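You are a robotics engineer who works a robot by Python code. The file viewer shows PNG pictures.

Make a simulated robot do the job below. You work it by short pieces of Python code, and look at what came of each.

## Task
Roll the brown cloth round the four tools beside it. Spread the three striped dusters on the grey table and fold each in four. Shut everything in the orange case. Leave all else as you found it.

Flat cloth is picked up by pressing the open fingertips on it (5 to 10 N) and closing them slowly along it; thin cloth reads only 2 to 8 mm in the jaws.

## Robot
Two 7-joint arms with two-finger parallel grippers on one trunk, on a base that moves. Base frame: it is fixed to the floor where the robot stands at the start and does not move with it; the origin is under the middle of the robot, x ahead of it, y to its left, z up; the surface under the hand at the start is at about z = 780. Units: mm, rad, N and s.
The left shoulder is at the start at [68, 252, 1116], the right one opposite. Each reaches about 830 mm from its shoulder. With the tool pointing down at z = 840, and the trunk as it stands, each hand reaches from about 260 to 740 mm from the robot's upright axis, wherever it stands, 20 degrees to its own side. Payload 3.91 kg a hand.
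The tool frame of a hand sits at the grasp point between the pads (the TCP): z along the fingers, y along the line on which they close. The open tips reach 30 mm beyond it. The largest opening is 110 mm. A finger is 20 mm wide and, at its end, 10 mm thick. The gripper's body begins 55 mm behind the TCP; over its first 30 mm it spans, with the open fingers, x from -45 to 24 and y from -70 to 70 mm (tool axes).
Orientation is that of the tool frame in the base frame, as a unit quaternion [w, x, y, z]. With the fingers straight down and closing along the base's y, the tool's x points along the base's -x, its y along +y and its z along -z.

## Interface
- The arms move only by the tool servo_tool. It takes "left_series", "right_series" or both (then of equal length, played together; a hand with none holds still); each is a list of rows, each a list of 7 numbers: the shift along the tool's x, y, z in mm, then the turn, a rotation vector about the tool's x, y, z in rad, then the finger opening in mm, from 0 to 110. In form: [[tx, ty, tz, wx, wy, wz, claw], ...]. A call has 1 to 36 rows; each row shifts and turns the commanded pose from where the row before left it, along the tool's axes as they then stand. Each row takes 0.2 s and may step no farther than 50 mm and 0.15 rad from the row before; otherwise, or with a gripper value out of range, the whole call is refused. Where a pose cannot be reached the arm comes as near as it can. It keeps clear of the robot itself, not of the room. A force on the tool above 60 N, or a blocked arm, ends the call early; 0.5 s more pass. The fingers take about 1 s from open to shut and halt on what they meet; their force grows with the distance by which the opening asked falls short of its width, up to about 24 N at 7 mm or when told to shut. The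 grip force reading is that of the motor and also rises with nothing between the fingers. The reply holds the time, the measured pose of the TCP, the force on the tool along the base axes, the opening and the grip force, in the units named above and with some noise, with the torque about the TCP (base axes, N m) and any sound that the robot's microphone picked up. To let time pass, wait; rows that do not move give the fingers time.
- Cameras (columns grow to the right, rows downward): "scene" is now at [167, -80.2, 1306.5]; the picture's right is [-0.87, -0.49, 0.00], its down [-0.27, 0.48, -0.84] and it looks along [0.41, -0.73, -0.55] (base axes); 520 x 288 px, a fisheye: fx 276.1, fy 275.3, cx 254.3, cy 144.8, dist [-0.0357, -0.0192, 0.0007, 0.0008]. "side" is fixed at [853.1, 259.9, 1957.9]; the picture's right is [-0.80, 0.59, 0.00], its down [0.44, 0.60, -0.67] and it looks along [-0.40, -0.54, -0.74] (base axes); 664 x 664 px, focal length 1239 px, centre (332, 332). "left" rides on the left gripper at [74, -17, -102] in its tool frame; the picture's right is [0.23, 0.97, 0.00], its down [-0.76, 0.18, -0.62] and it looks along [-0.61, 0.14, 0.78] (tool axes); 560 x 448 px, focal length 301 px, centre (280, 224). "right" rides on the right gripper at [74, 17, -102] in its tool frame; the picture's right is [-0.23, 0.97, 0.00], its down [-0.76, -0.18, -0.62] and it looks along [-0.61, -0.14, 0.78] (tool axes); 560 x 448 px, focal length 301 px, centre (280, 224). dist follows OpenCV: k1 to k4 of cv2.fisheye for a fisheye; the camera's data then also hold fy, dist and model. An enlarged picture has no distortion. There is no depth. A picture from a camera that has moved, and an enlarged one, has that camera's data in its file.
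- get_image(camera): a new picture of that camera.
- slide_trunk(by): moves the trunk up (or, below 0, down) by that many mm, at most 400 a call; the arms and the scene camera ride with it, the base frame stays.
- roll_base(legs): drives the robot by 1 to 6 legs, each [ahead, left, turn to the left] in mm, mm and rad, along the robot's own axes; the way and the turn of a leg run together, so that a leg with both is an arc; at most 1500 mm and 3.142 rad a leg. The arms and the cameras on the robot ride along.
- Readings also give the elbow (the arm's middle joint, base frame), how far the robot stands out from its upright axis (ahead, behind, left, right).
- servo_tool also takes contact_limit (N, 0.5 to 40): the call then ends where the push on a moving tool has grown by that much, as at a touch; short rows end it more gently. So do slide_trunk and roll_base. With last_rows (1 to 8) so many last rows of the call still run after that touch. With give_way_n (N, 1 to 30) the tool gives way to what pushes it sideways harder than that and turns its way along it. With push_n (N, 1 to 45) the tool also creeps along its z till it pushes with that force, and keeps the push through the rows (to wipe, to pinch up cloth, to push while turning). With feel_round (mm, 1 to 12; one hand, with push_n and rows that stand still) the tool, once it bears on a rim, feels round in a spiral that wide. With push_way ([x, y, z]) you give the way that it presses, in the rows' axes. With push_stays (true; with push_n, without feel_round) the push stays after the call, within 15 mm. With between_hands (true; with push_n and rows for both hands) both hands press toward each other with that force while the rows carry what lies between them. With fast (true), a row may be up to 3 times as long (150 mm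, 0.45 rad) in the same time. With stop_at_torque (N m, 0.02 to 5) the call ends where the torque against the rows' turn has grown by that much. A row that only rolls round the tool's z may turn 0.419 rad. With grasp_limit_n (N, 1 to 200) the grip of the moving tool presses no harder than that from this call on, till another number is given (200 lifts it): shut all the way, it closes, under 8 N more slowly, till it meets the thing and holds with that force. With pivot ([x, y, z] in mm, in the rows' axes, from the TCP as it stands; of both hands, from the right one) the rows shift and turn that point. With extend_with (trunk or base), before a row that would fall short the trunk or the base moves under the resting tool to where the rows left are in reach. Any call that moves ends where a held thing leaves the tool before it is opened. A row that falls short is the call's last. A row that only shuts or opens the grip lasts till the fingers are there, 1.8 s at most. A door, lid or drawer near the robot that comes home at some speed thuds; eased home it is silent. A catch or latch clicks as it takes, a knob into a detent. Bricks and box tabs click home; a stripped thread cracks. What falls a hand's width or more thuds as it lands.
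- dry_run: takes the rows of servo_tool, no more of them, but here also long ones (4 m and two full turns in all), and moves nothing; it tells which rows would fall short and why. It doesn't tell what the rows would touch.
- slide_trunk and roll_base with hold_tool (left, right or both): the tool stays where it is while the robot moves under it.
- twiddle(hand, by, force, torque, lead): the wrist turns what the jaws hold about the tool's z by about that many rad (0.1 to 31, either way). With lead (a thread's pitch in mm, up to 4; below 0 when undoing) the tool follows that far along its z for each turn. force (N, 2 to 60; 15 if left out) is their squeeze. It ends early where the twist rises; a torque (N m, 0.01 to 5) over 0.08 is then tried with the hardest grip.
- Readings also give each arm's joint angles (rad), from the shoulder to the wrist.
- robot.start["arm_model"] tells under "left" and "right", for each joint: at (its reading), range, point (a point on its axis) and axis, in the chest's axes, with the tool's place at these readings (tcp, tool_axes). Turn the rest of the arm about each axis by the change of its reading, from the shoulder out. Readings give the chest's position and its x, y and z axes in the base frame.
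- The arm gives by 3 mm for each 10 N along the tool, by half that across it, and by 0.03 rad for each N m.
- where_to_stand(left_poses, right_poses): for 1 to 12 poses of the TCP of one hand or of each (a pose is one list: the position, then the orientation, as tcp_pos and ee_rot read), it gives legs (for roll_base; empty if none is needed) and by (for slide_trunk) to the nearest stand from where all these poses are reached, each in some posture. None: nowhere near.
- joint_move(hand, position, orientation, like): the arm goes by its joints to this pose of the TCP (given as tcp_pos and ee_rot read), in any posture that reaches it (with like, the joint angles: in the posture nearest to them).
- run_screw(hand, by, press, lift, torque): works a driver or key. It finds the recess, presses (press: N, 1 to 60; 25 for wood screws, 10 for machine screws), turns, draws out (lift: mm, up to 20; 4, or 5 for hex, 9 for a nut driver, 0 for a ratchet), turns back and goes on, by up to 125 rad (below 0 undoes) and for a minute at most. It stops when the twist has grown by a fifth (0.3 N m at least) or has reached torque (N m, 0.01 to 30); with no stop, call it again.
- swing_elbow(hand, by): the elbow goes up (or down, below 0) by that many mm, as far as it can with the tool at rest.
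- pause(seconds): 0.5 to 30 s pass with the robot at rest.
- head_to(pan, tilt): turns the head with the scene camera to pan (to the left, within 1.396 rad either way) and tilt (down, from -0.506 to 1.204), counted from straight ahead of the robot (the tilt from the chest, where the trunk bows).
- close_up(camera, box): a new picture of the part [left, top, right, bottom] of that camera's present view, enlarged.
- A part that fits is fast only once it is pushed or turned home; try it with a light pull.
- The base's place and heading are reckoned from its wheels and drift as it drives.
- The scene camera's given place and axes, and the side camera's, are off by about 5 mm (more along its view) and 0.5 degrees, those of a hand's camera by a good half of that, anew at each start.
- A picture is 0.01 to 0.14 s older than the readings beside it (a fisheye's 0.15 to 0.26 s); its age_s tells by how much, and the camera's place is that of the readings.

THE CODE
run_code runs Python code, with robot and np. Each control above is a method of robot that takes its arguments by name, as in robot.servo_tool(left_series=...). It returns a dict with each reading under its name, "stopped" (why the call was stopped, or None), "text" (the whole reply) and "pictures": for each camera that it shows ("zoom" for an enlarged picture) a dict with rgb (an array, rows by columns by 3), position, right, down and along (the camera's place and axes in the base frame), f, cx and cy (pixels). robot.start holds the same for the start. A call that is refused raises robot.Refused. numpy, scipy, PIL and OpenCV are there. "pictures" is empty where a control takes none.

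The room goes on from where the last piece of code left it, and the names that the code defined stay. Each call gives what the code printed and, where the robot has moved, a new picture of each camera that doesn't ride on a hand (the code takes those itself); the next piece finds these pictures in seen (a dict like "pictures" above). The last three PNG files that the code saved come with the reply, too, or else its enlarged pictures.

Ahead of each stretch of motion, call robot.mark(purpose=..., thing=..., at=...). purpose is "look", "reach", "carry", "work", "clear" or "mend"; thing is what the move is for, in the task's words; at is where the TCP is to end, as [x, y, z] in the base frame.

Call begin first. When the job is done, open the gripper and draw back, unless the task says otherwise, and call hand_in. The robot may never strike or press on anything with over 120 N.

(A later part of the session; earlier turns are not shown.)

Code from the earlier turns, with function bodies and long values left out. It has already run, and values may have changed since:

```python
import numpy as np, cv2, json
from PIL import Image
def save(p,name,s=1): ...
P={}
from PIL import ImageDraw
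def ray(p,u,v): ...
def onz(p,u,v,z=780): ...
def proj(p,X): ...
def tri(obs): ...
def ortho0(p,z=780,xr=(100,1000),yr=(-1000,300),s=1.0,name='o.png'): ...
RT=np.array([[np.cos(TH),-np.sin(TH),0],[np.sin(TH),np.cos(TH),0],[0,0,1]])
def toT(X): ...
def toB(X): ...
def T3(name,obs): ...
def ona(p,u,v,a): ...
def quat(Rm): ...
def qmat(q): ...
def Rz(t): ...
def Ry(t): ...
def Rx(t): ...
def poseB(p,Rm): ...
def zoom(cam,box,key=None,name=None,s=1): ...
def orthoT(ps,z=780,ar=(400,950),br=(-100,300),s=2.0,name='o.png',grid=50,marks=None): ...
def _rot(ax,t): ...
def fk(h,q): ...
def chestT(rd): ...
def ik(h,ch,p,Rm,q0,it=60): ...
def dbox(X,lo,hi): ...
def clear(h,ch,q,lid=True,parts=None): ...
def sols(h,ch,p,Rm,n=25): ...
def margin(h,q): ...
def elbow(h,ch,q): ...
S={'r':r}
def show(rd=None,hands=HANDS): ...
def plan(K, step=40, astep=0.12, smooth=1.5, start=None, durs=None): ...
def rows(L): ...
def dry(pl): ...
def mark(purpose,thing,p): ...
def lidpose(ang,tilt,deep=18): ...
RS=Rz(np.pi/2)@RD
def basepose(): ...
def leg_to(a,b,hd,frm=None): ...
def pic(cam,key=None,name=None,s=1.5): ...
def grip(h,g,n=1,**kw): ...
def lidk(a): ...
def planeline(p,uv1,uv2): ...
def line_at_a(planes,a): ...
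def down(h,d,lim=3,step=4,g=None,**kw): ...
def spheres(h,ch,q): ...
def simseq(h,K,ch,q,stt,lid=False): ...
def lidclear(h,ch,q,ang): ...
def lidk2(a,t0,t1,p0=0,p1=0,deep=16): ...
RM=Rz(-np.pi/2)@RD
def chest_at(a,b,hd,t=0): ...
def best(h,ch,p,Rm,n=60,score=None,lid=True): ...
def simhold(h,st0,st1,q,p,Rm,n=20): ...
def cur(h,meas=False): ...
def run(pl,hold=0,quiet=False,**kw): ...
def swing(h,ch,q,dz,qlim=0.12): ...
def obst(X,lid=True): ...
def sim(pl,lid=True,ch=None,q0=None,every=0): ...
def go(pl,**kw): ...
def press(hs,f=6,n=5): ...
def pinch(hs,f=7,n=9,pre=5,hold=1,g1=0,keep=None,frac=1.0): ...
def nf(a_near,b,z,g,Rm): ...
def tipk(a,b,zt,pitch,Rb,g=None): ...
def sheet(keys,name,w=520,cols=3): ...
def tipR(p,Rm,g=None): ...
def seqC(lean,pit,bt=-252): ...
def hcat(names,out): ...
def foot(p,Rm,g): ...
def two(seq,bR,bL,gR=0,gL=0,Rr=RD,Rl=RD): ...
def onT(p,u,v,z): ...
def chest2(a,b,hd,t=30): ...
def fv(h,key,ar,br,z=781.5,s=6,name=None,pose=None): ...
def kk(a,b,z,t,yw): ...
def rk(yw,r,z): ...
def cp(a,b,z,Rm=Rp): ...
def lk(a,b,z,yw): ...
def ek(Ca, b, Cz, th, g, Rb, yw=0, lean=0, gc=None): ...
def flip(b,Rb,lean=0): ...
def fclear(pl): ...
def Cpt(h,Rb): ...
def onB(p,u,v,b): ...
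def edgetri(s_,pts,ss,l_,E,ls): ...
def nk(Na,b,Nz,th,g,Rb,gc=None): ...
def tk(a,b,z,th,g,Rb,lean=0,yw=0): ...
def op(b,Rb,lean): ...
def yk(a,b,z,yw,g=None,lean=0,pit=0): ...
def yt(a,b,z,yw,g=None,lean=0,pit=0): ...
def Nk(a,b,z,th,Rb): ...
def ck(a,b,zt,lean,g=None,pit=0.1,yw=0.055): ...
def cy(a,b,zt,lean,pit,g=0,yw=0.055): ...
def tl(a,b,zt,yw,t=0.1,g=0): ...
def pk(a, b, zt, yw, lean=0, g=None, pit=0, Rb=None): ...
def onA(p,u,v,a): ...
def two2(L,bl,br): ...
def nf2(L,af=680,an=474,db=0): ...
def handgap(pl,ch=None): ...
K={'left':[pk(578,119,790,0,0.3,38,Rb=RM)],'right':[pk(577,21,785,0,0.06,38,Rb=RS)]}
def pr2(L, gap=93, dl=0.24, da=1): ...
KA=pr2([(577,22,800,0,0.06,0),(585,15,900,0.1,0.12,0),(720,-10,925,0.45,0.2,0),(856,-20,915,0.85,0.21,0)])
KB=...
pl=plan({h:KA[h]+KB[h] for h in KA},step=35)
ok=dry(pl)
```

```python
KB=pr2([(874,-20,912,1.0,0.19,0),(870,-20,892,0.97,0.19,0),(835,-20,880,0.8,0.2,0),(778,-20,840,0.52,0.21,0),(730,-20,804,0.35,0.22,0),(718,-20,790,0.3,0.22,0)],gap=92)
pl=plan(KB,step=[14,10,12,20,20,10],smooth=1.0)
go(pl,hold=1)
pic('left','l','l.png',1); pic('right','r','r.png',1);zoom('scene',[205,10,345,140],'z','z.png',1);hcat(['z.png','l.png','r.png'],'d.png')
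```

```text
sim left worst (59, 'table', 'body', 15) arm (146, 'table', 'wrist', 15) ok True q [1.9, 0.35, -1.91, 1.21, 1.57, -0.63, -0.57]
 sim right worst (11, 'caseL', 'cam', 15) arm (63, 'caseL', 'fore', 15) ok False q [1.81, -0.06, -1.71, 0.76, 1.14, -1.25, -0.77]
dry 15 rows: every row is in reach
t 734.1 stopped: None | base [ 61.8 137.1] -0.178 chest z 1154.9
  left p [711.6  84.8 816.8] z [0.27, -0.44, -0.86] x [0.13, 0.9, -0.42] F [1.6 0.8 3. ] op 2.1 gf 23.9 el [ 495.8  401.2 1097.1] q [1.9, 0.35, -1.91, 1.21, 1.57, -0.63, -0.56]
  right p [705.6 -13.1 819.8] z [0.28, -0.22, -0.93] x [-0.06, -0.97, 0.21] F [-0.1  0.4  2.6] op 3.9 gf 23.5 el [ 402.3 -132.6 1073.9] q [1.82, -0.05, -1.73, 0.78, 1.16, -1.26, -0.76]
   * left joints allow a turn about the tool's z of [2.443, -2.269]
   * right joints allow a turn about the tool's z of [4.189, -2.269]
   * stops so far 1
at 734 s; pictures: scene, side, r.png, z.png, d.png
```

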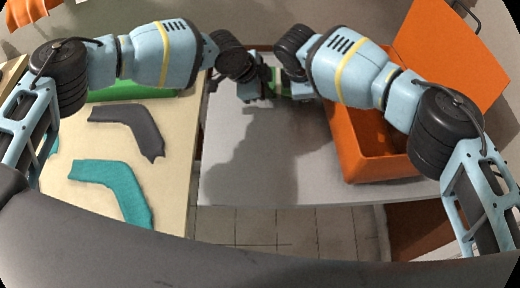

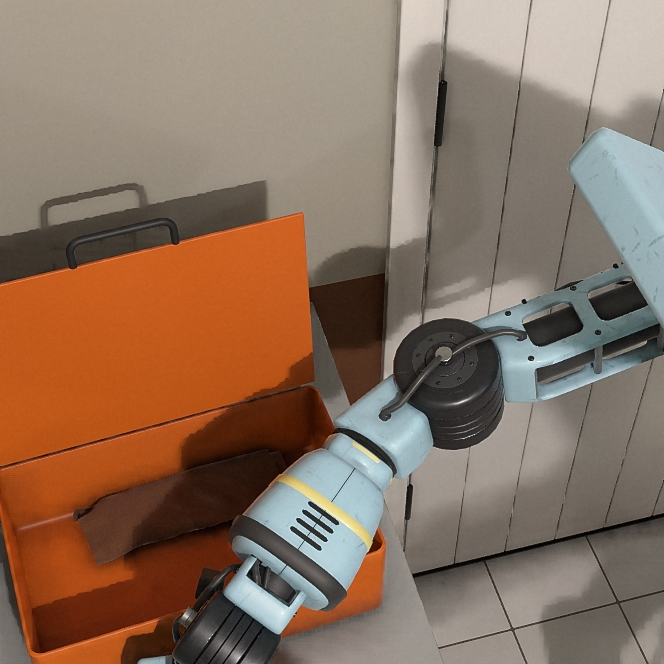

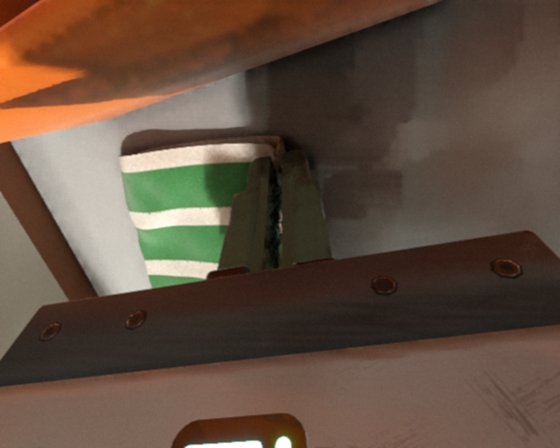

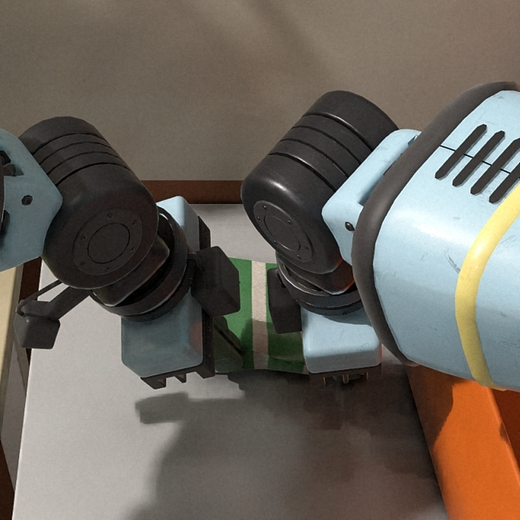

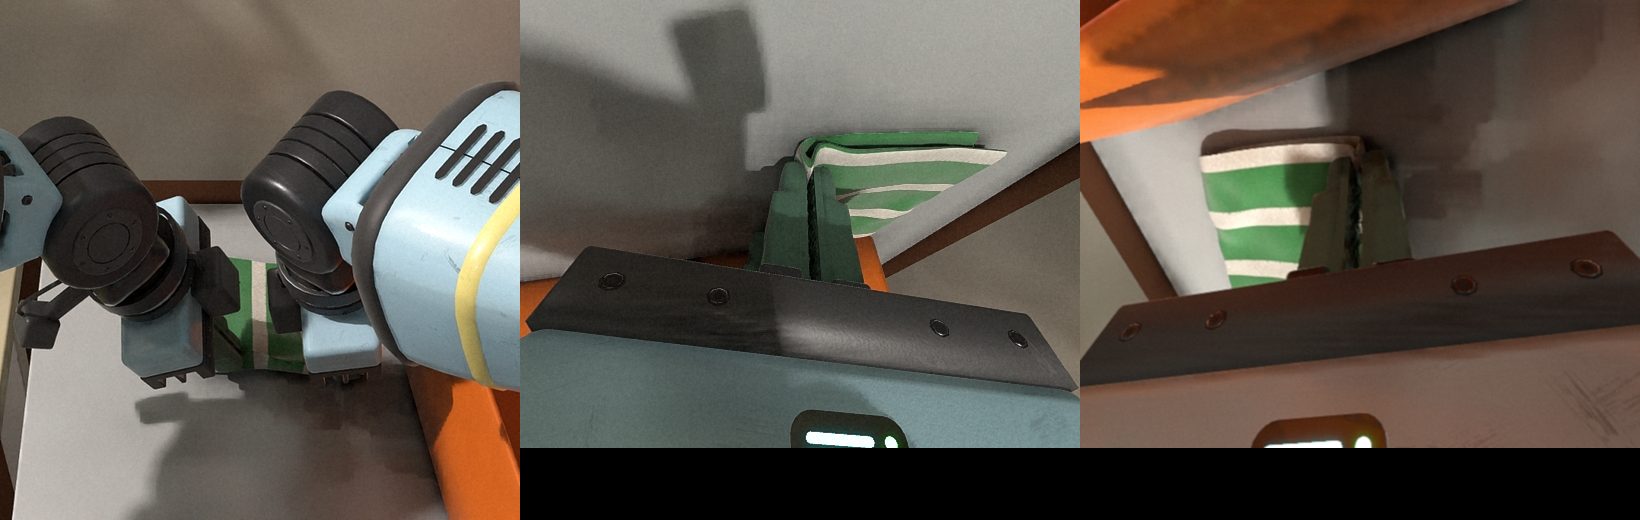

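```python
K=pr2([(710,-20,795,0.3,0.22,18),(692,-20,797,0.3,0.22,18),(680,-20,825,0.3,0.22,20)],gap=93)
K['left'].append(tipR((620,170,900),Ry(-0.5)@Rx(-0.3)@RM,24));K['right'].append(tipR((610,-50,930),Ry(-0.5)@Rx(-0.1)@RS,24))
pl=plan(K,step=[10,9,15,35],durs=[1.5,0,0,0],smooth=1.0);handgap(pl)
mark('clear','green duster',K['right'][-1][0])
go(pl)
zoom('scene',[245,50,325,120],'z','z.png',1.3);orthoT(P['z'],z=788,ar=(680,870),br=(-70,130),s=3.5,name='o.png',grid=20);hcat(['z.png','o.png'],'c.png')
pic('left','l','l.png',1); pic('right','r','r.png',1);hcat(['l.png','r.png'],'d.png');Image.open('c.png').save('c.png')
```

```text
hand gap (13, 0, 'body', 'body')
 sim left worst (59, 'table', 'body', 0) arm (146, 'table', 'wrist', 0) ok True q [2.26, 0.7, -2.06, 2.05, 1.01, -0.9, 0.13]
 sim right worst (11, 'caseL', 'cam', 0) arm (63, 'caseL', 'fore', 0) ok True q [2.04, 0.47, -1.67, 1.82, 1.06, -1.4, -0.3]
dry 11 rows: every row is in reach
t 736.7 stopped: None | base [ 61.8 137.1] -0.178 chest z 1156.1
  left p [606.  178.5 924.8] z [0.46, -0.3, -0.84] x [0.14, 0.96, -0.26] F [ 0.9  1.2 -0.2] op 22.1 gf 0.0 el [ 464.5  517.7 1193.9] q [2.24, 0.7, -2.04, 2.05, 1.0, -0.91, 0.14]
  right p [593.5 -45.9 959. ] z [0.47, -0.11, -0.88] x [-0.05, -0.99, 0.09] F [-0.5  0.2 -0.2] op 22.1 gf 0.1 el [ 359.7 -296.5 1145.9] q [2.02, 0.46, -1.64, 1.82, 1.06, -1.43, -0.31]
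   * left joints allow a turn about the tool's z of [3.491, -4.363]
   * right joints allow a turn about the tool's z of [4.014, -2.793]
   * stops so far 1
at 737 s; pictures: scene, side, r.png, d.png, c.png
```

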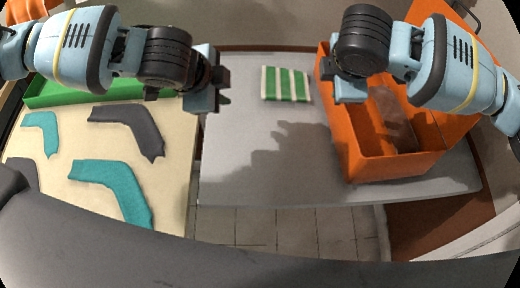

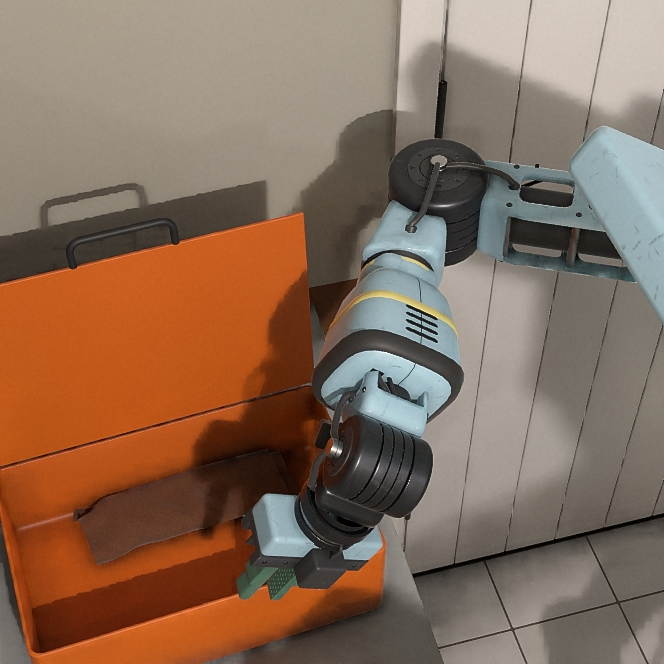

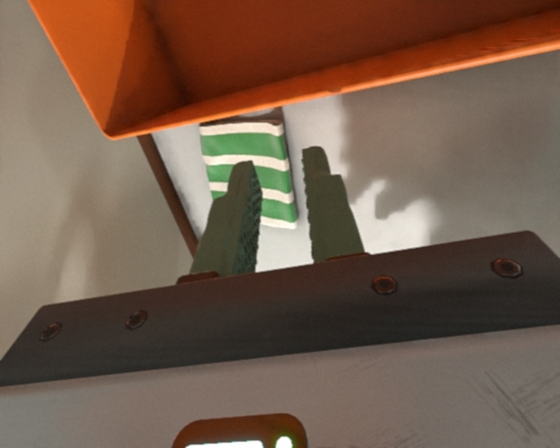

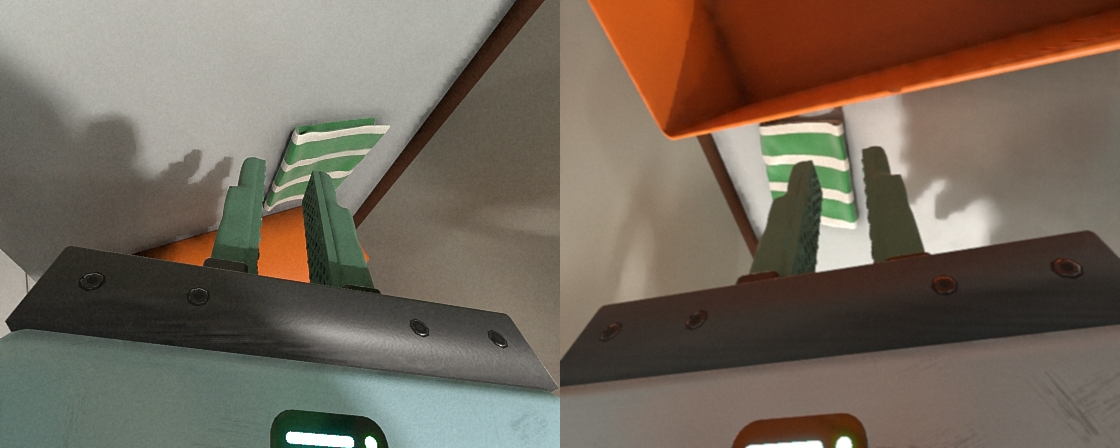

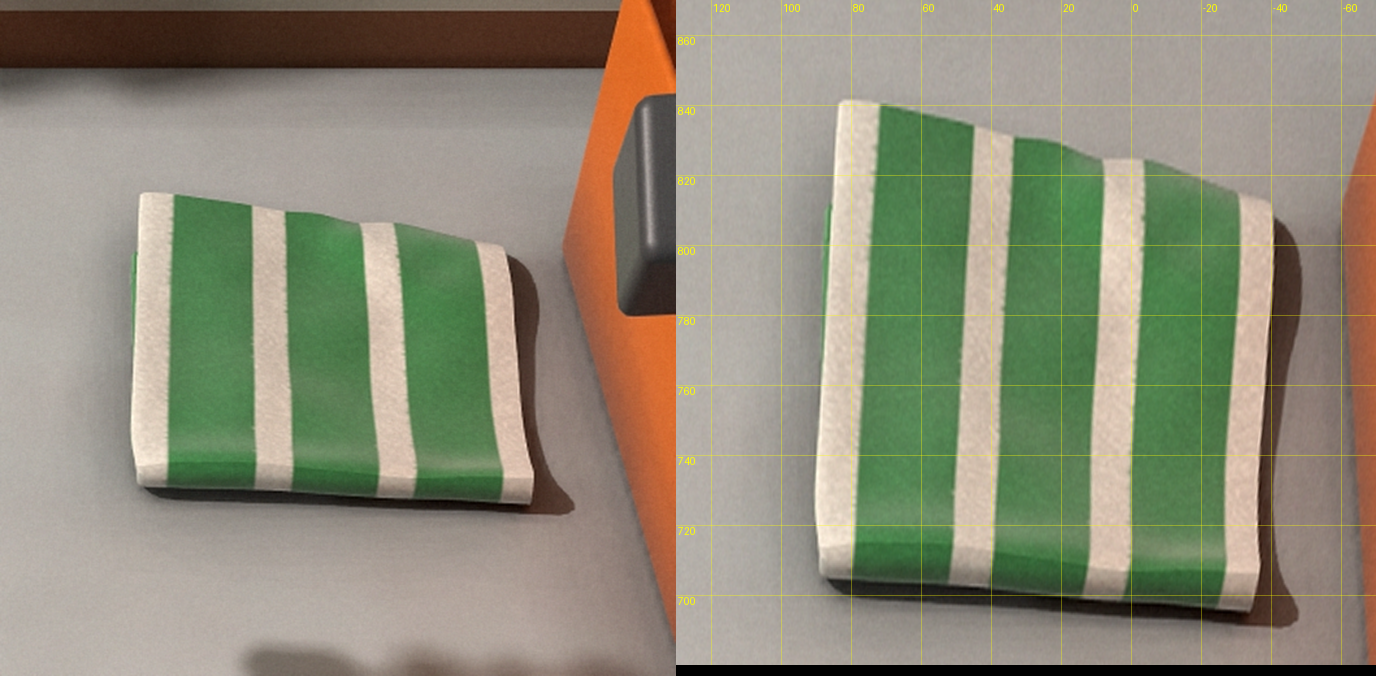

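```python
zoom('left',[270,95,410,207],'lz','a.png',1);zoom('right',[180,95,320,235],'rz','b.png',1);hcat(['a.png','b.png'],'c.png')
mark('look','blue and red dusters',cur('right')[0])
rd=robot.head_to(pan=-0.08,tilt=-0.3);S['r']=rd
pic('scene','sc','sc.png',2);Image.open('c.png').save('c.png')
```

```text
at 739 s; pictures: scene, side, b.png, sc.png, c.png
```

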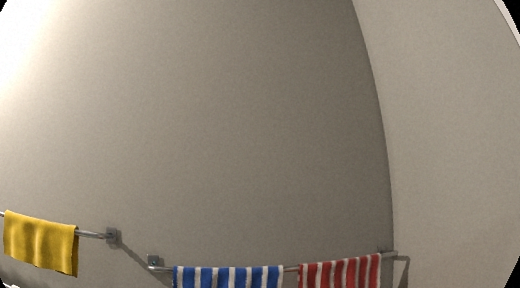

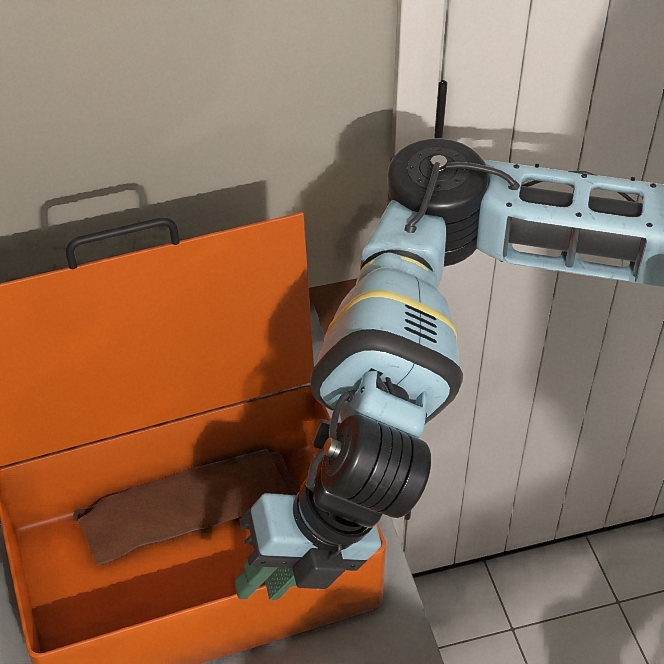

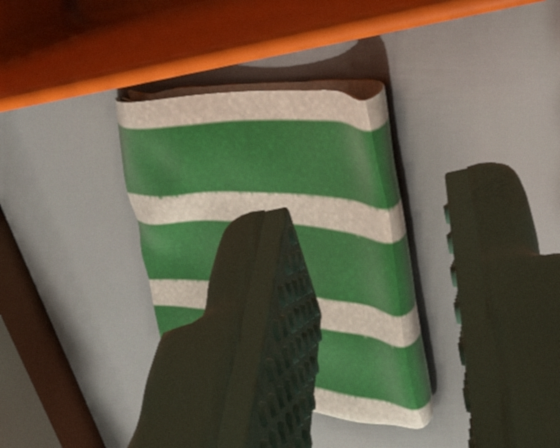

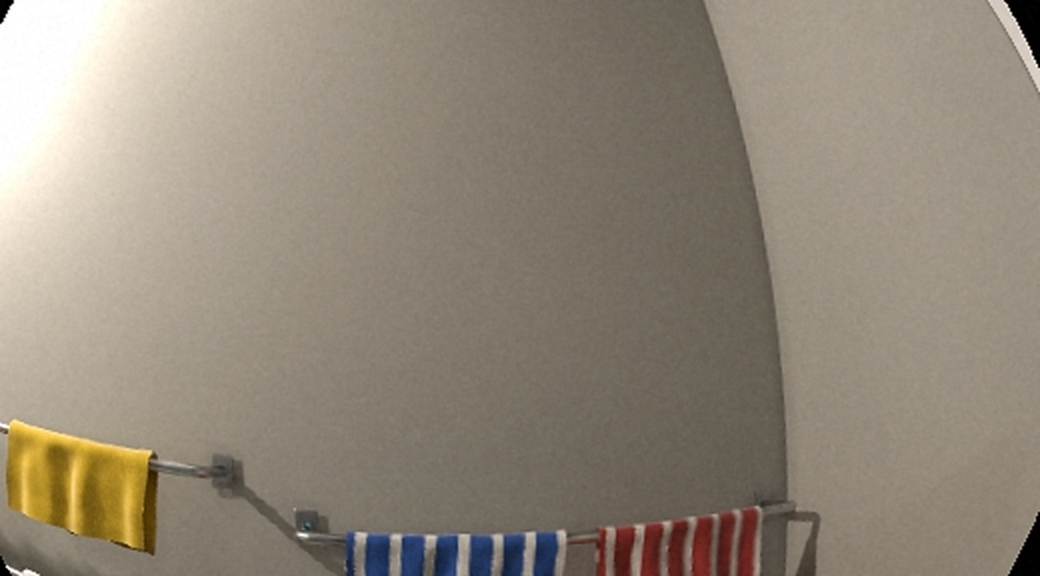

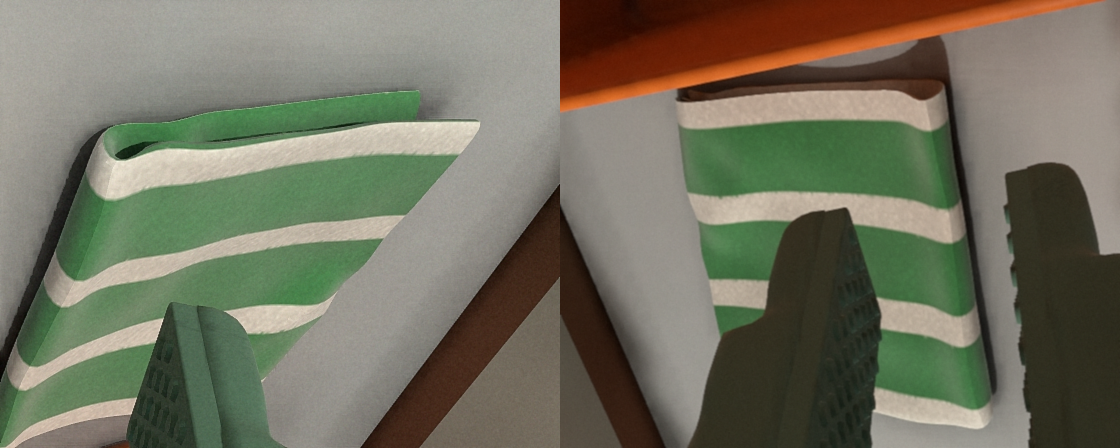

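```python
print('bottom corner',onT(P['lz'],418,92,785),onT(P['lz'],418,92,790));T3('top corner',[(P['lz'],479,122),(P['z'],141/1.3,193/1.3)]);T3('bottom corner',[(P['lz'],418,92),(P['z'],133/1.3,253/1.3)])
T3('right top corner',[(P['rz'],118,100),(P['z'],503/1.3,245/1.3)]);print(onT(P['rz'],118,90,783))
rd=robot.head_to(pan=-0.08,tilt=0.5);S['r']=rd
p=pic('scene','sc','sc.png',2);print(toT(p['position']),RT.T@np.array(p['along']) if RT.shape==(3,3) else 0)
```

```text
bottom corner [810.3  93.2 785. ] [803.8  97.9 790. ]
top corner [837.7  83.1 789.9] [0.7 0.7]
bottom corner [820.8  86.3 778. ] [0.8 0.8]
right top corner [810.8 -40.4 785.3] [3.1 3.1]
[806.8 -44.2 783. ]
[ 259.3   93.9 1347.4] [ 0.8 -0.2 -0.5]
at 740 s; pictures: scene, side, sc.png
```

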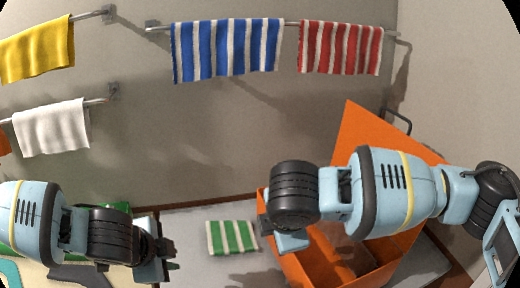

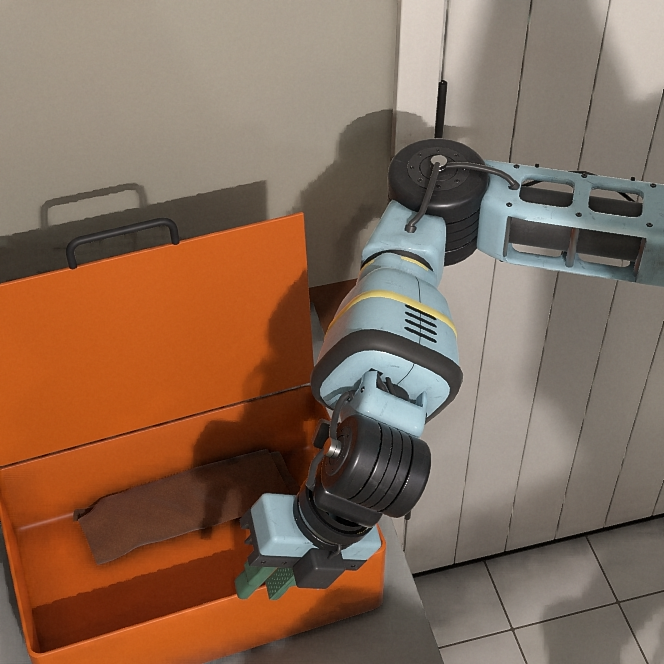

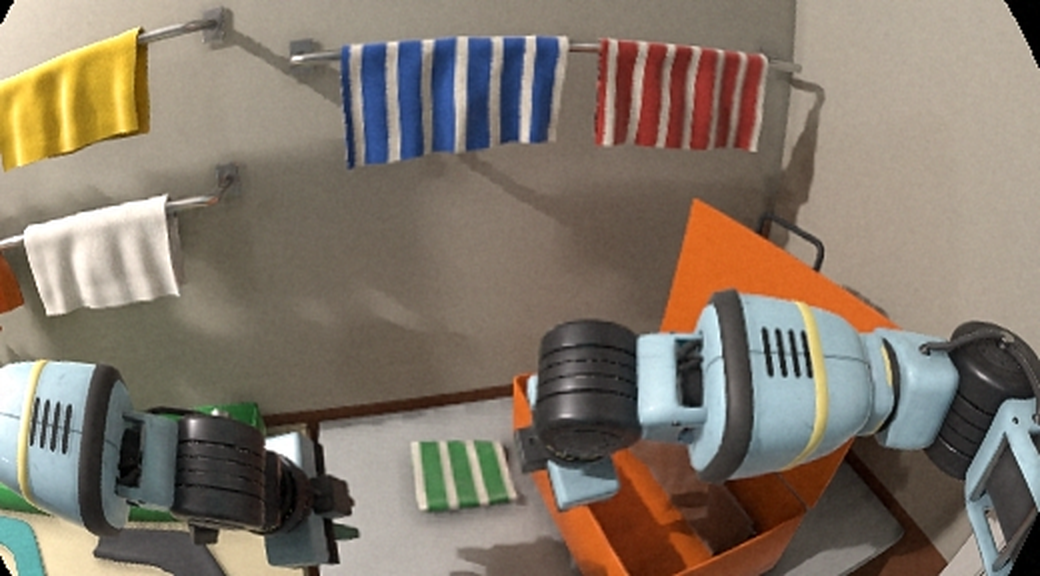

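```python
zoom('scene',[160,5,300,100],'bl','a.png',1.6);zoom('scene',[285,5,405,90],'rd','b.png',1.6)
def orthoA(p,a,br,zr,s,name,grid=20,marks=None):
    H=int((zr[1]-zr[0])*s);W=int((br[1]-br[0])*s)
    zs=zr[1]-np.arange(H)/s;ys=br[1]-np.arange(W)/s
    X=toB(np.stack([np.full((H,W),a),np.repeat(ys[None],H,0),np.repeat(zs[:,None],W,1)],-1))
    u,v=proj(p,X);out=cv2.remap(p['rgb'].astype(np.uint8),u.astype(np.float32),v.astype(np.float32),cv2.INTER_CUBIC)
    im=Image.fromarray(out);d=ImageDraw.Draw(im,'RGBA')
    for x in range(int(np.ceil(zr[0]/grid))*grid,int(zr[1]),grid):
        d.line([(0,(zr[1]-x)*s),(W,(zr[1]-x)*s)],fill=(255,255,0,70));d.text((2,(zr[1]-x)*s),str(x),fill=(255,255,0))
    for y in range(int(np.ceil(br[0]/grid))*grid,int(br[1]),grid):
        d.line([((br[1]-y)*s,0),((br[1]-y)*s,H)],fill=(255,255,0,70));d.text(((br[1]-y)*s+2,2),str(y),fill=(255,255,0))
    for m in (marks or []):
        u,v=(br[1]-m[1])*s,(zr[1]-m[2])*s;d.ellipse([u-3,v-3,u+3,v+3],outline=(255,0,255))
    im.save(name)
orthoA(P['bl'],857,(-160,170),(1150,1360),2.5,'c.png');orthoA(P['rd'],857,(-470,-140),(1150,1360),2.5,'d.png');hcat(['c.png','d.png'],'e.png')
hcat(['a.png','b.png'],'o.png');Image.open('e.png').save('e.png')
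```

```text
at 740 s; pictures: d.png, o.png, e.png
```

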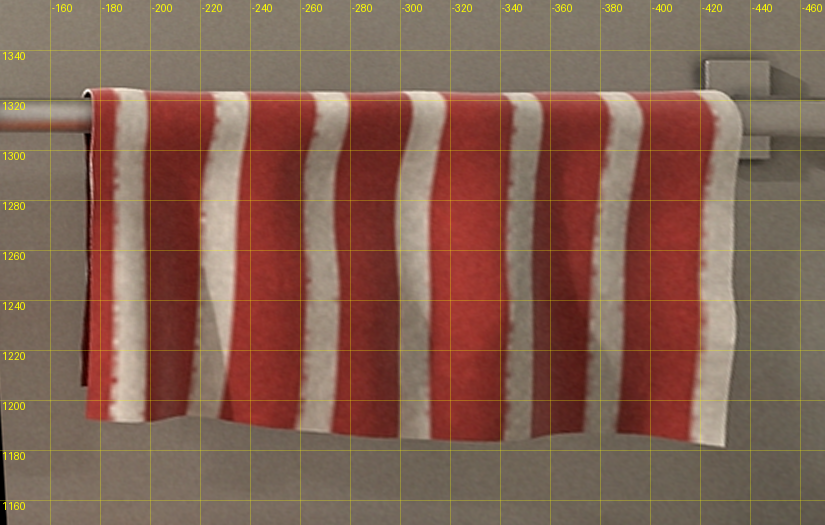

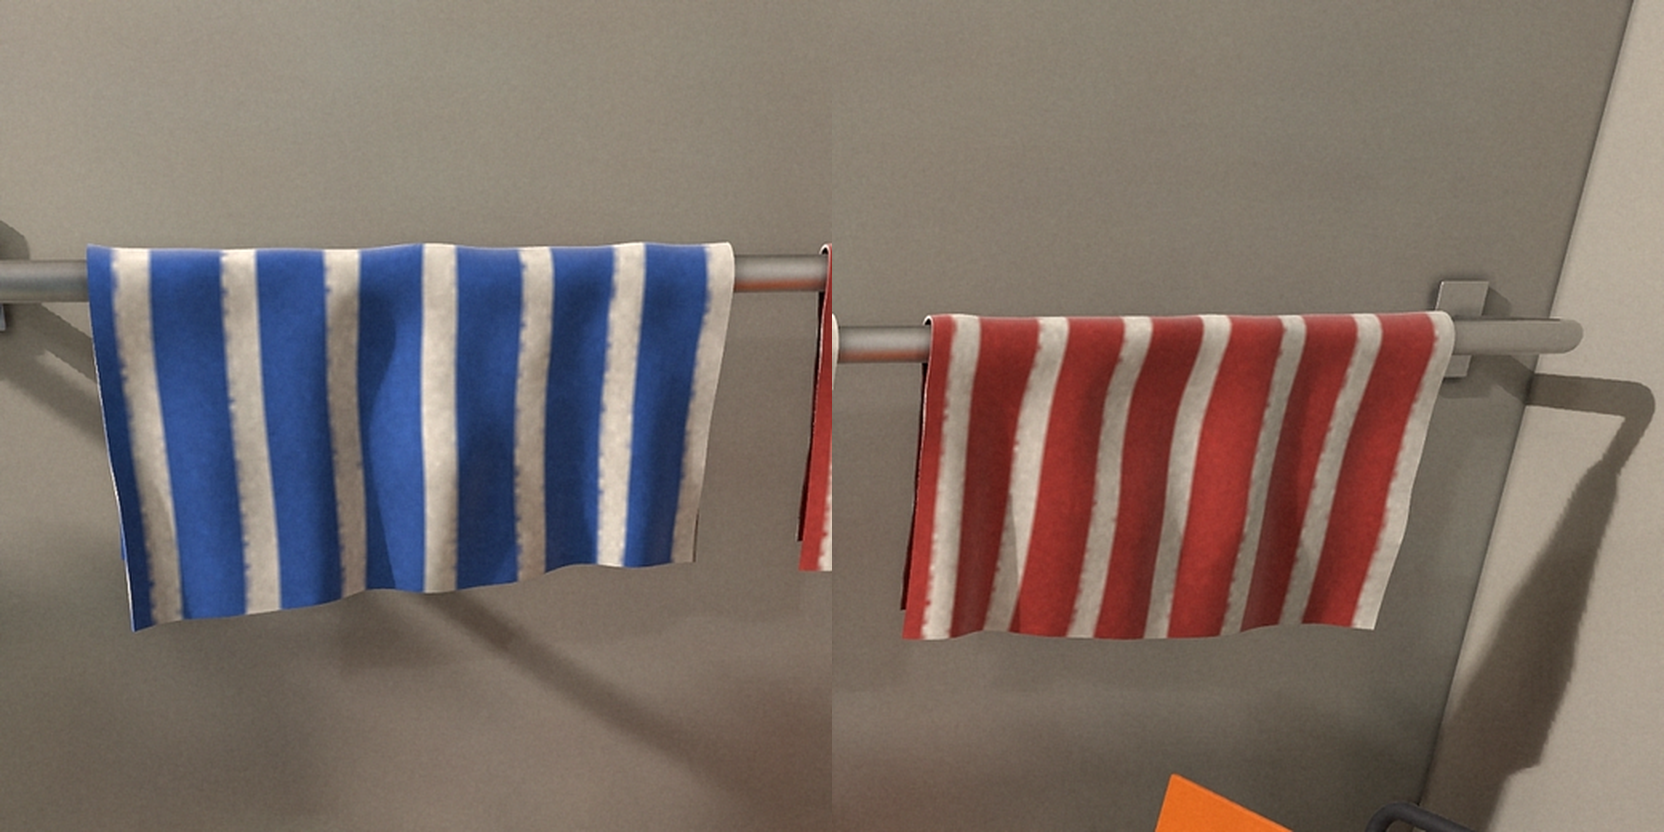

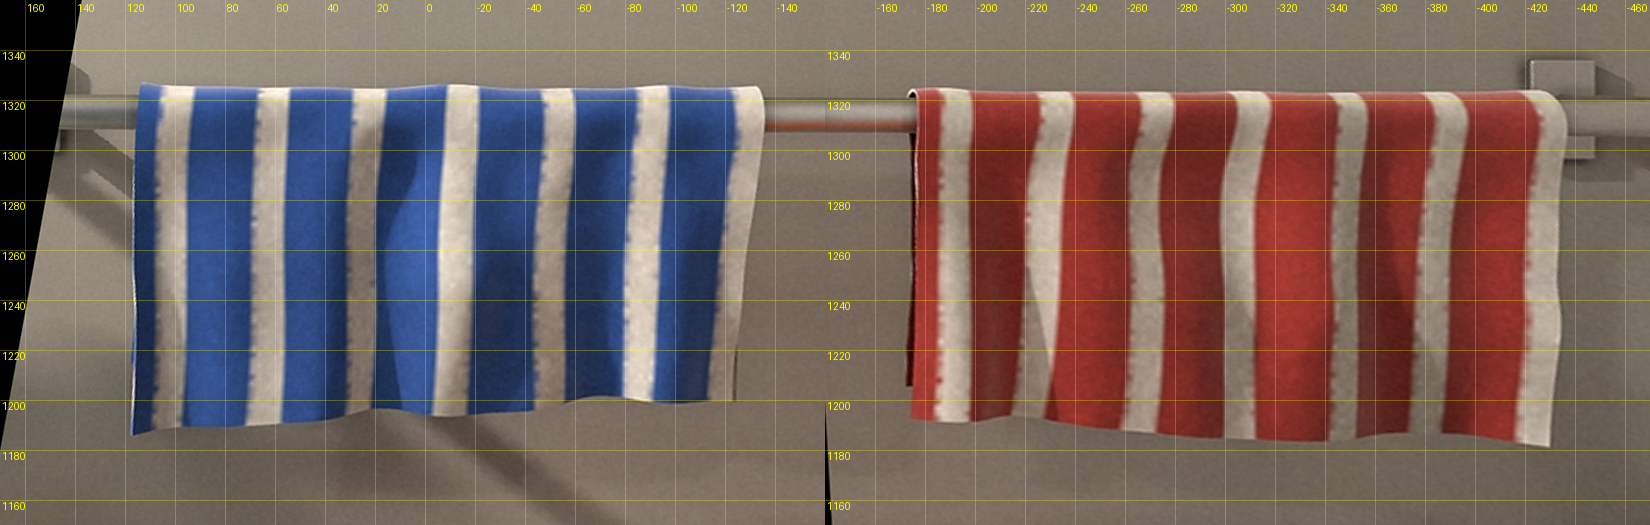

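```python
for th in (2.1,2.35):
    K={'left':[tk(680,150,1010,1.0,30,RM),tk(770,115,1110,1.7,30,RM),tk(815,106,1160,th,30,RM),tk(862,106,1200,th,30,RM)],
       'right':[tk(680,-80,1030,1.0,30,RS),tk(770,-105,1120,1.7,30,RS),tk(815,-110,1170,th,30,RS),tk(862,-110,1210,th,30,RS)]}
    pl=plan(K,astep=0.135);sim(pl,every=3 if th>2.2 else 0);dry(pl)
```

```text
sim left worst (101, 'wallB', 'body', 16) arm (189, 'caseL', 'wrist', 13) ok True q [2.27, 0.09, -2.29, 1.11, -0.17, -1.35, 0.72]
 sim right worst (61, 'lid', 'fore', 11) arm (61, 'lid', 'fore', 11) ok True q [1.87, 0.24, -1.41, 0.93, -1.07, -0.7, 0.74]
dry 16 rows: every row is in reach
    left 0 True [606.  178.1 924.5] el [ 464.8  517.4 1194.1] [2.24, 0.7, -2.04, 2.05, 1.0, -0.91, 0.13] (159, 'table', 'body')
    left 3 True [630.2 164.1 975. ] el [ 474.7  480.5 1220.6] [2.32, 0.58, -2.03, 2.05, 0.84, -1.16, 0.3] (194, 'table', 'body')
    left 6 True [ 666.7  145.1 1037.3] el [ 480.9  428.1 1246.5] [2.38, 0.41, -2.06, 1.97, 0.65, -1.42, 0.41] (223, 'caseL', 'body')
    left 9 True [ 714.3  125.6 1081.9] el [ 485.8  395.1 1243.2] [2.37, 0.31, -2.15, 1.83, 0.3, -1.5, 0.51] (212, 'caseL', 'body')
    left 12 True [ 754.9  112.5 1115.1] el [ 491.3  359.3 1223.8] [2.31, 0.2, -2.26, 1.58, -0.03, -1.58, 0.64] (196, 'caseL', 'wrist')
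    left 15 True [ 787.3  107.2 1135.2] el [ 493.9  319.  1182.7] [2.19, 0.08, -2.37, 1.21, -0.3, -1.65, 0.79] (136, 'wallB', 'body')
    left 18 True [ 840.7  106.  1178.9] el [ 489.5  291.4 1165. ] [2.14, -0.01, -2.38, 0.82, -0.34, -1.44, 0.87] (76, 'wallB', 'body')
 sim left worst (76, 'wallB', 'body', 18) arm (160, 'caseL', 'wrist', 16) ok True q [2.14, -0.01, -2.38, 0.82, -0.34, -1.44, 0.87]
    right 0 True [594.  -46.3 958.6] el [ 359.3 -297.6 1145.8] [2.02, 0.46, -1.64, 1.82, 1.06, -1.43, -0.31] (67, 'lid', 'elbow')
    right 3 True [ 624.2  -63.  1002.1] el [ 343.2 -321.  1154.3] [2.05, 0.55, -1.62, 1.88, 0.86, -1.31, -0.29] (79, 'lid', 'elbow')
    right 6 True [ 666.6  -83.5 1055.9] el [ 327.2 -340.9 1150. ] [2.03, 0.63, -1.6, 1.89, 0.52, -1.13, -0.21] (83, 'lid', 'fore')
    right 9 True [ 714.3  -97.4 1094.9] el [ 329.8 -336.4 1121.8] [1.93, 0.61, -1.56, 1.77, 0.0, -0.98, -0.02] (68, 'lid', 'fore')
    right 12 True [ 754.9 -106.4 1125.1] el [ 342.6 -310.6 1080.6] [1.79, 0.52, -1.47, 1.52, -0.63, -0.87, 0.3] (61, 'lid', 'fore')
    right 15 True [ 787.3 -109.4 1145.2] el [ 370.  -252.1 1059.1] [1.73, 0.32, -1.44, 1.08, -1.29, -0.95, 0.84] (72, 'lid', 'elbow')
    right 18 True [ 840.7 -110.  1188.9] el [ 403.2 -160.6 1095.1] [1.86, 0.03, -1.51, 0.47, -1.47, -0.93, 1.24] (76, 'wallB', 'body')
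 sim right worst (61, 'lid', 'fore', 11) arm (61, 'lid', 'fore', 11) ok True q [1.86, 0.03, -1.51, 0.47, -1.47, -0.93, 1.24]
dry 18 rows: every row is in reach
at 740 s; pictures: scene, side
```

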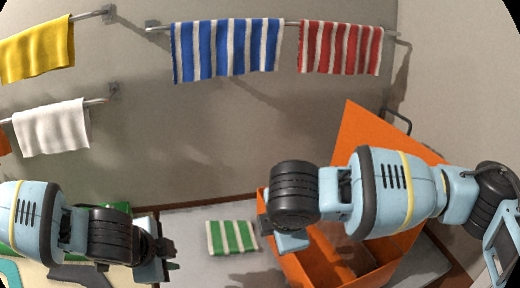

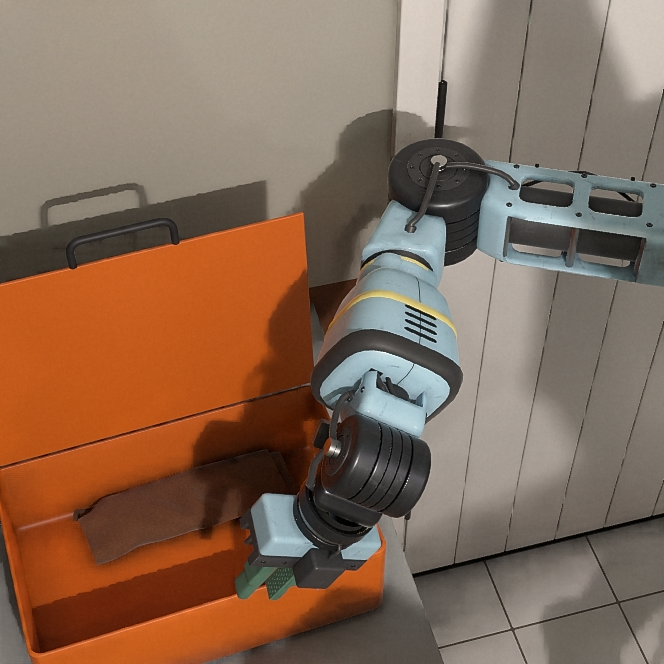

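```python
th=2.35
K={'left':[tk(690,150,1010,1.0,30,RM),tk(780,115,1100,1.75,30,RM),tk(825,106,1150,th,30,RM)],
   'right':[tk(690,-55,1030,1.0,30,RS),tk(780,-85,1115,1.75,30,RS),tk(822,-108,1162,th,30,RS)]}
pl=plan(K,astep=0.135,smooth=1.5)
mark('reach','blue duster',K['left'][-1][0])
go(pl,hold=1)
pic('left','l','l.png',1); pic('right','r','r.png',1);hcat(['l.png','r.png'],'d.png');zoom('scene',[160,5,300,120],'bl','a.png',1.3)
```

```text
sim left worst (113, 'wallB', 'body', 16) arm (148, 'caseL', 'wrist', 16) ok True q [2.11, 0.03, -2.39, 1.01, -0.36, -1.62, 0.85]
 sim right worst (67, 'lid', 'elbow', 0) arm (67, 'lid', 'elbow', 0) ok True q [1.76, 0.22, -1.52, 0.86, -1.37, -1.04, 1.02]
dry 16 rows: every row is in reach
t 743.8 stopped: None | base [ 61.7 137. ] -0.178 chest z 1155.7
  left p [ 803.8  105.7 1129.1] z [0.71, -0.0, 0.7] x [0.0, 1.0, 0.0] F [ 1.8 -1.1 -4.1] op 28.1 gf 0.0 el [ 496.1  324.4 1128.9] q [2.02, 0.1, -2.14, 1.01, -0.6, -1.56, 0.72]
  right p [ 799.9 -106.6 1140.3] z [0.71, 0.0, 0.7] x [0.0, -1.0, 0.0] F [-0.7  0.2 -0.8] op 29.9 gf 0.0 el [ 384.2 -220.  1068. ] q [1.78, 0.22, -1.56, 0.87, -1.34, -1.06, 1.02]
   * left joints allow a turn about the tool's z of [3.84, -2.443]
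   * right joints allow a turn about the tool's z of [1.92, -4.014]
   * stops so far 1
at 744 s; pictures: scene, side, r.png, d.png, a.png
```

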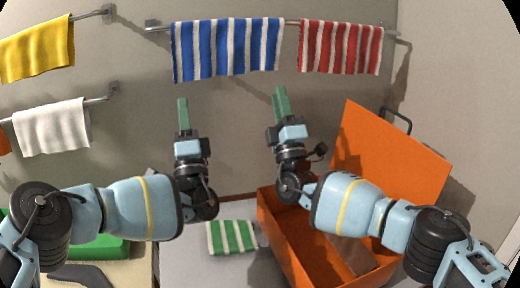

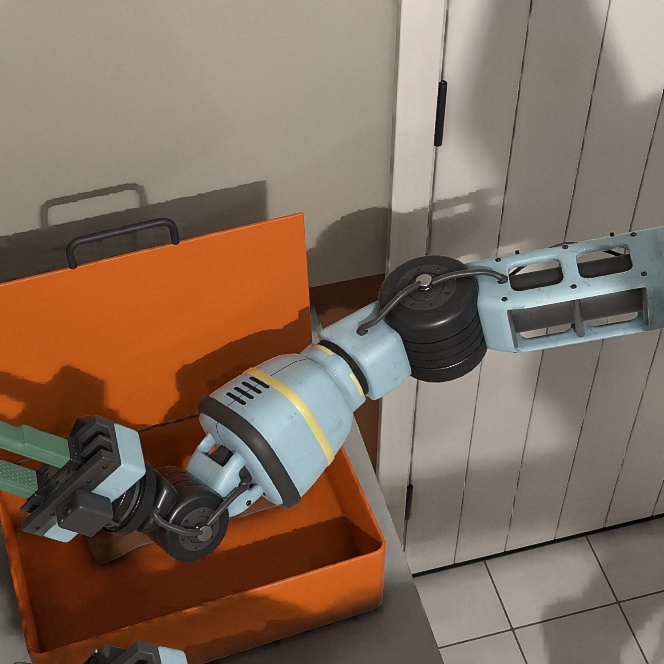

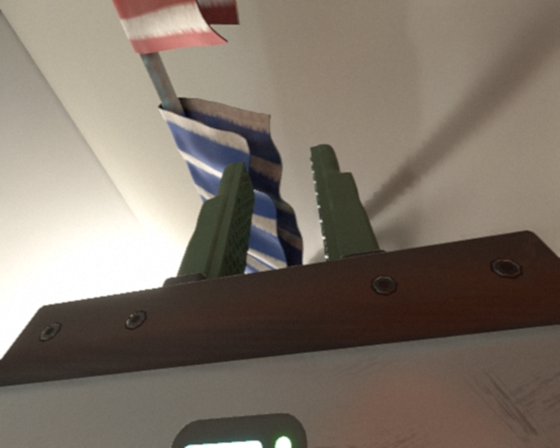

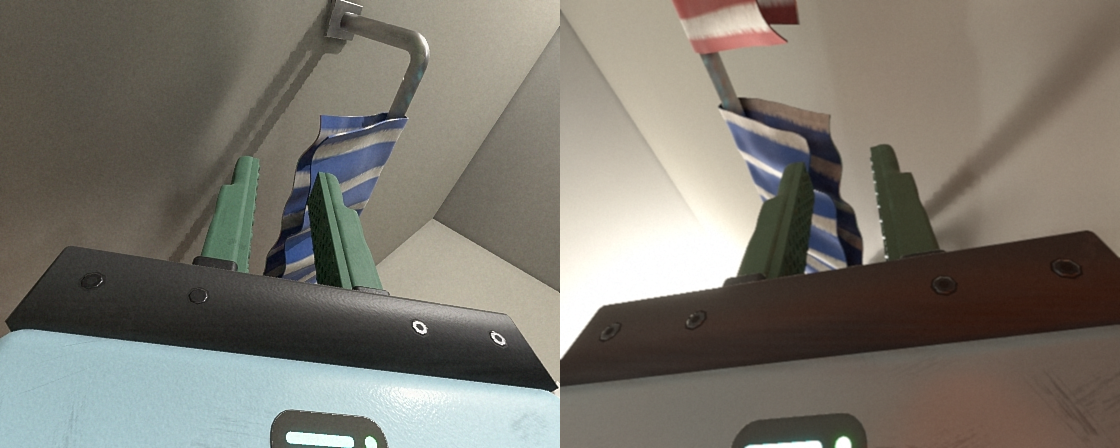

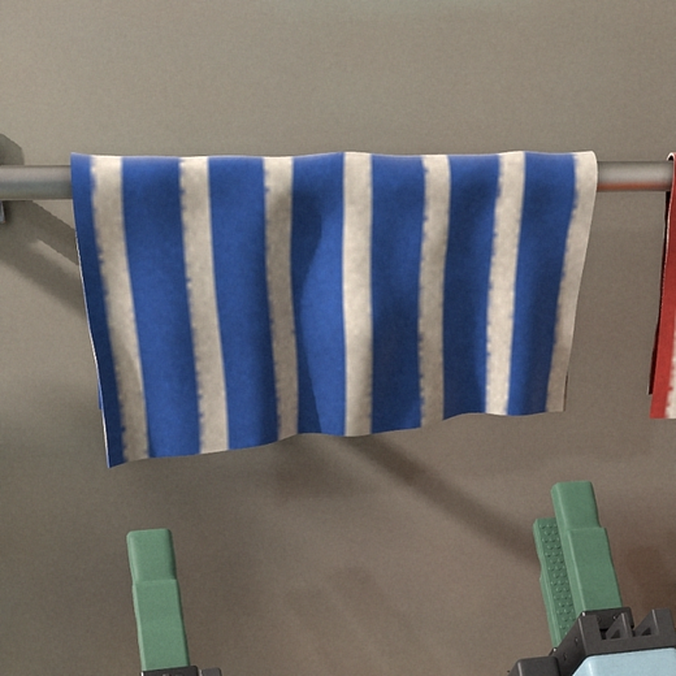

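```python
zoom('left',[270,90,430,218],'lz','a.png',1);zoom('right',[150,80,310,208],'rz','b.png',1);hcat(['a.png','b.png'],'c.png')
zoom('scene',[165,55,205,95],'zl','a.png',1);zoom('scene',[255,45,295,85],'zr','b.png',1);hcat(['a.png','b.png'],'d.png');Image.open('c.png').save('c.png');Image.open('d.png').save('d.png')
```

```text
at 744 s; pictures: b.png, c.png, d.png
```

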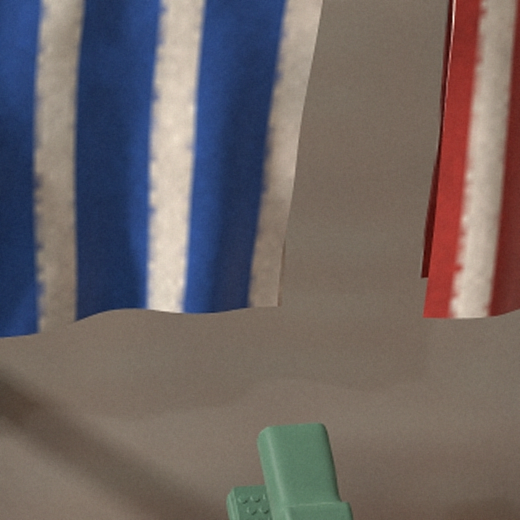

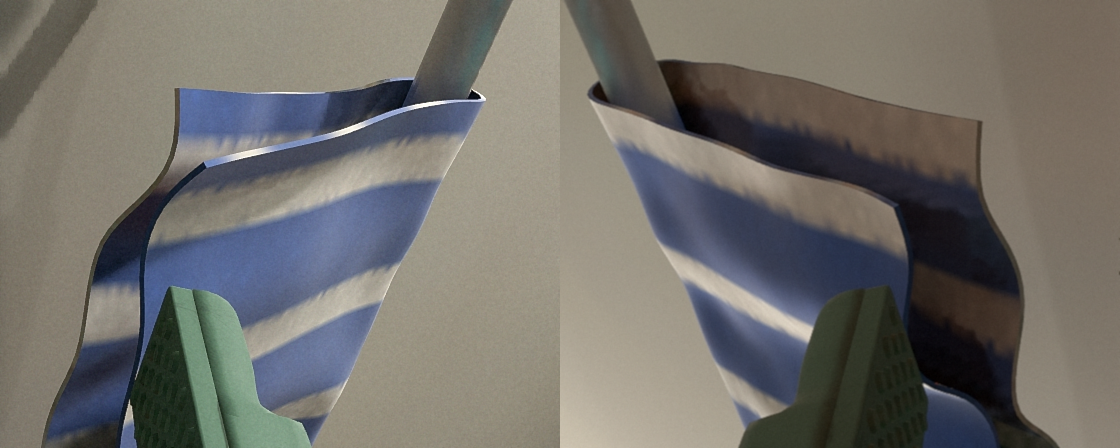

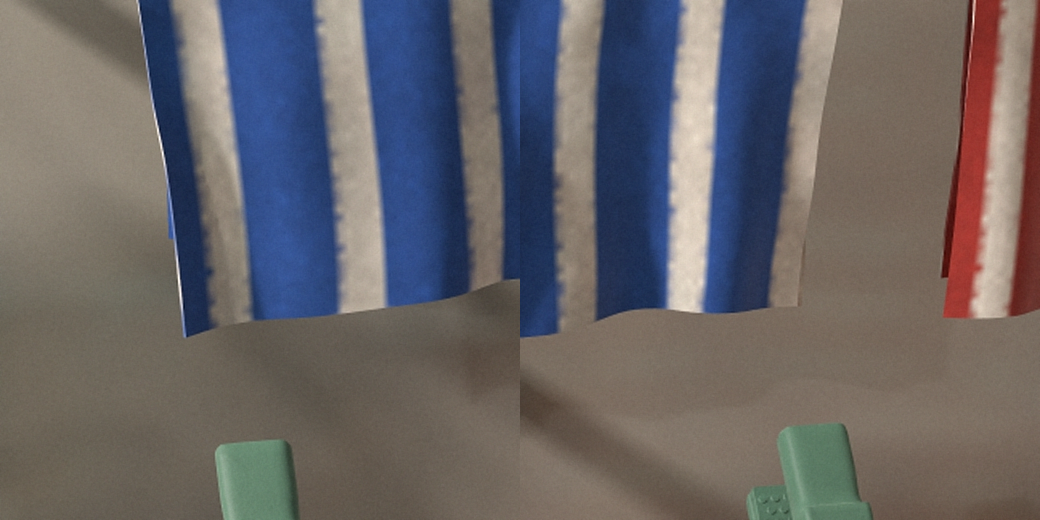

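```python
T3('L front',[(P['lz'],204,164),(P['zl'],185,337)]);T3('L back',[(P['lz'],177,88),(P['zl'],170,239)])
T3('R front',[(P['rz'],335,205),(P['zr'],279,306)]);T3('R back',[(P['rz'],420,121),(P['zr'],284,290)])
T3('L hem at white',[(P['lz'],148,250),(P['zl'],252,320)]);T3('R hem',[(P['rz'],350,262),(P['zr'],247,307)])
T3('L upper tip (cam side, inner)',[(P['lz'],168,287),(P['zl'],216,446)]);T3('R upper tip',[(P['rz'],328,287),(P['zr'],324,425)])
for h,s in (('left',1),('right',-1)):
    p_,R_,_=cur(h,True);g=S['r'][h+'_opening'];print(h,'told upper inner corner',p_+R_@[10,s*g/2,30])
```

```text
L front [ 832.2  117.  1193.7] [1.2 1.2]
L back [ 856.7  118.1 1215.9] [1.2 1.2]
R front [ 837.  -115.7 1204.5] [1.2 1.2]
R back [ 858.1 -123.3 1203.5] [2.9 2.9]
L hem at white [ 838.5   97.6 1195.5] [0.8 0.8]
R hem [ 836.6 -105.1 1204.8] [1.3 1.3]
L upper tip (cam side, inner) [ 814.3  111.1 1166.2] [0.1 0.1]
R upper tip [ 810.5 -121.4 1173. ] [2.4 2.4]
left told upper inner corner [ 815.3  115.6 1160.2]
right told upper inner corner [ 810.7 -116.5 1172.1]
at 744 s; pictures: none, as the robot has not moved
```

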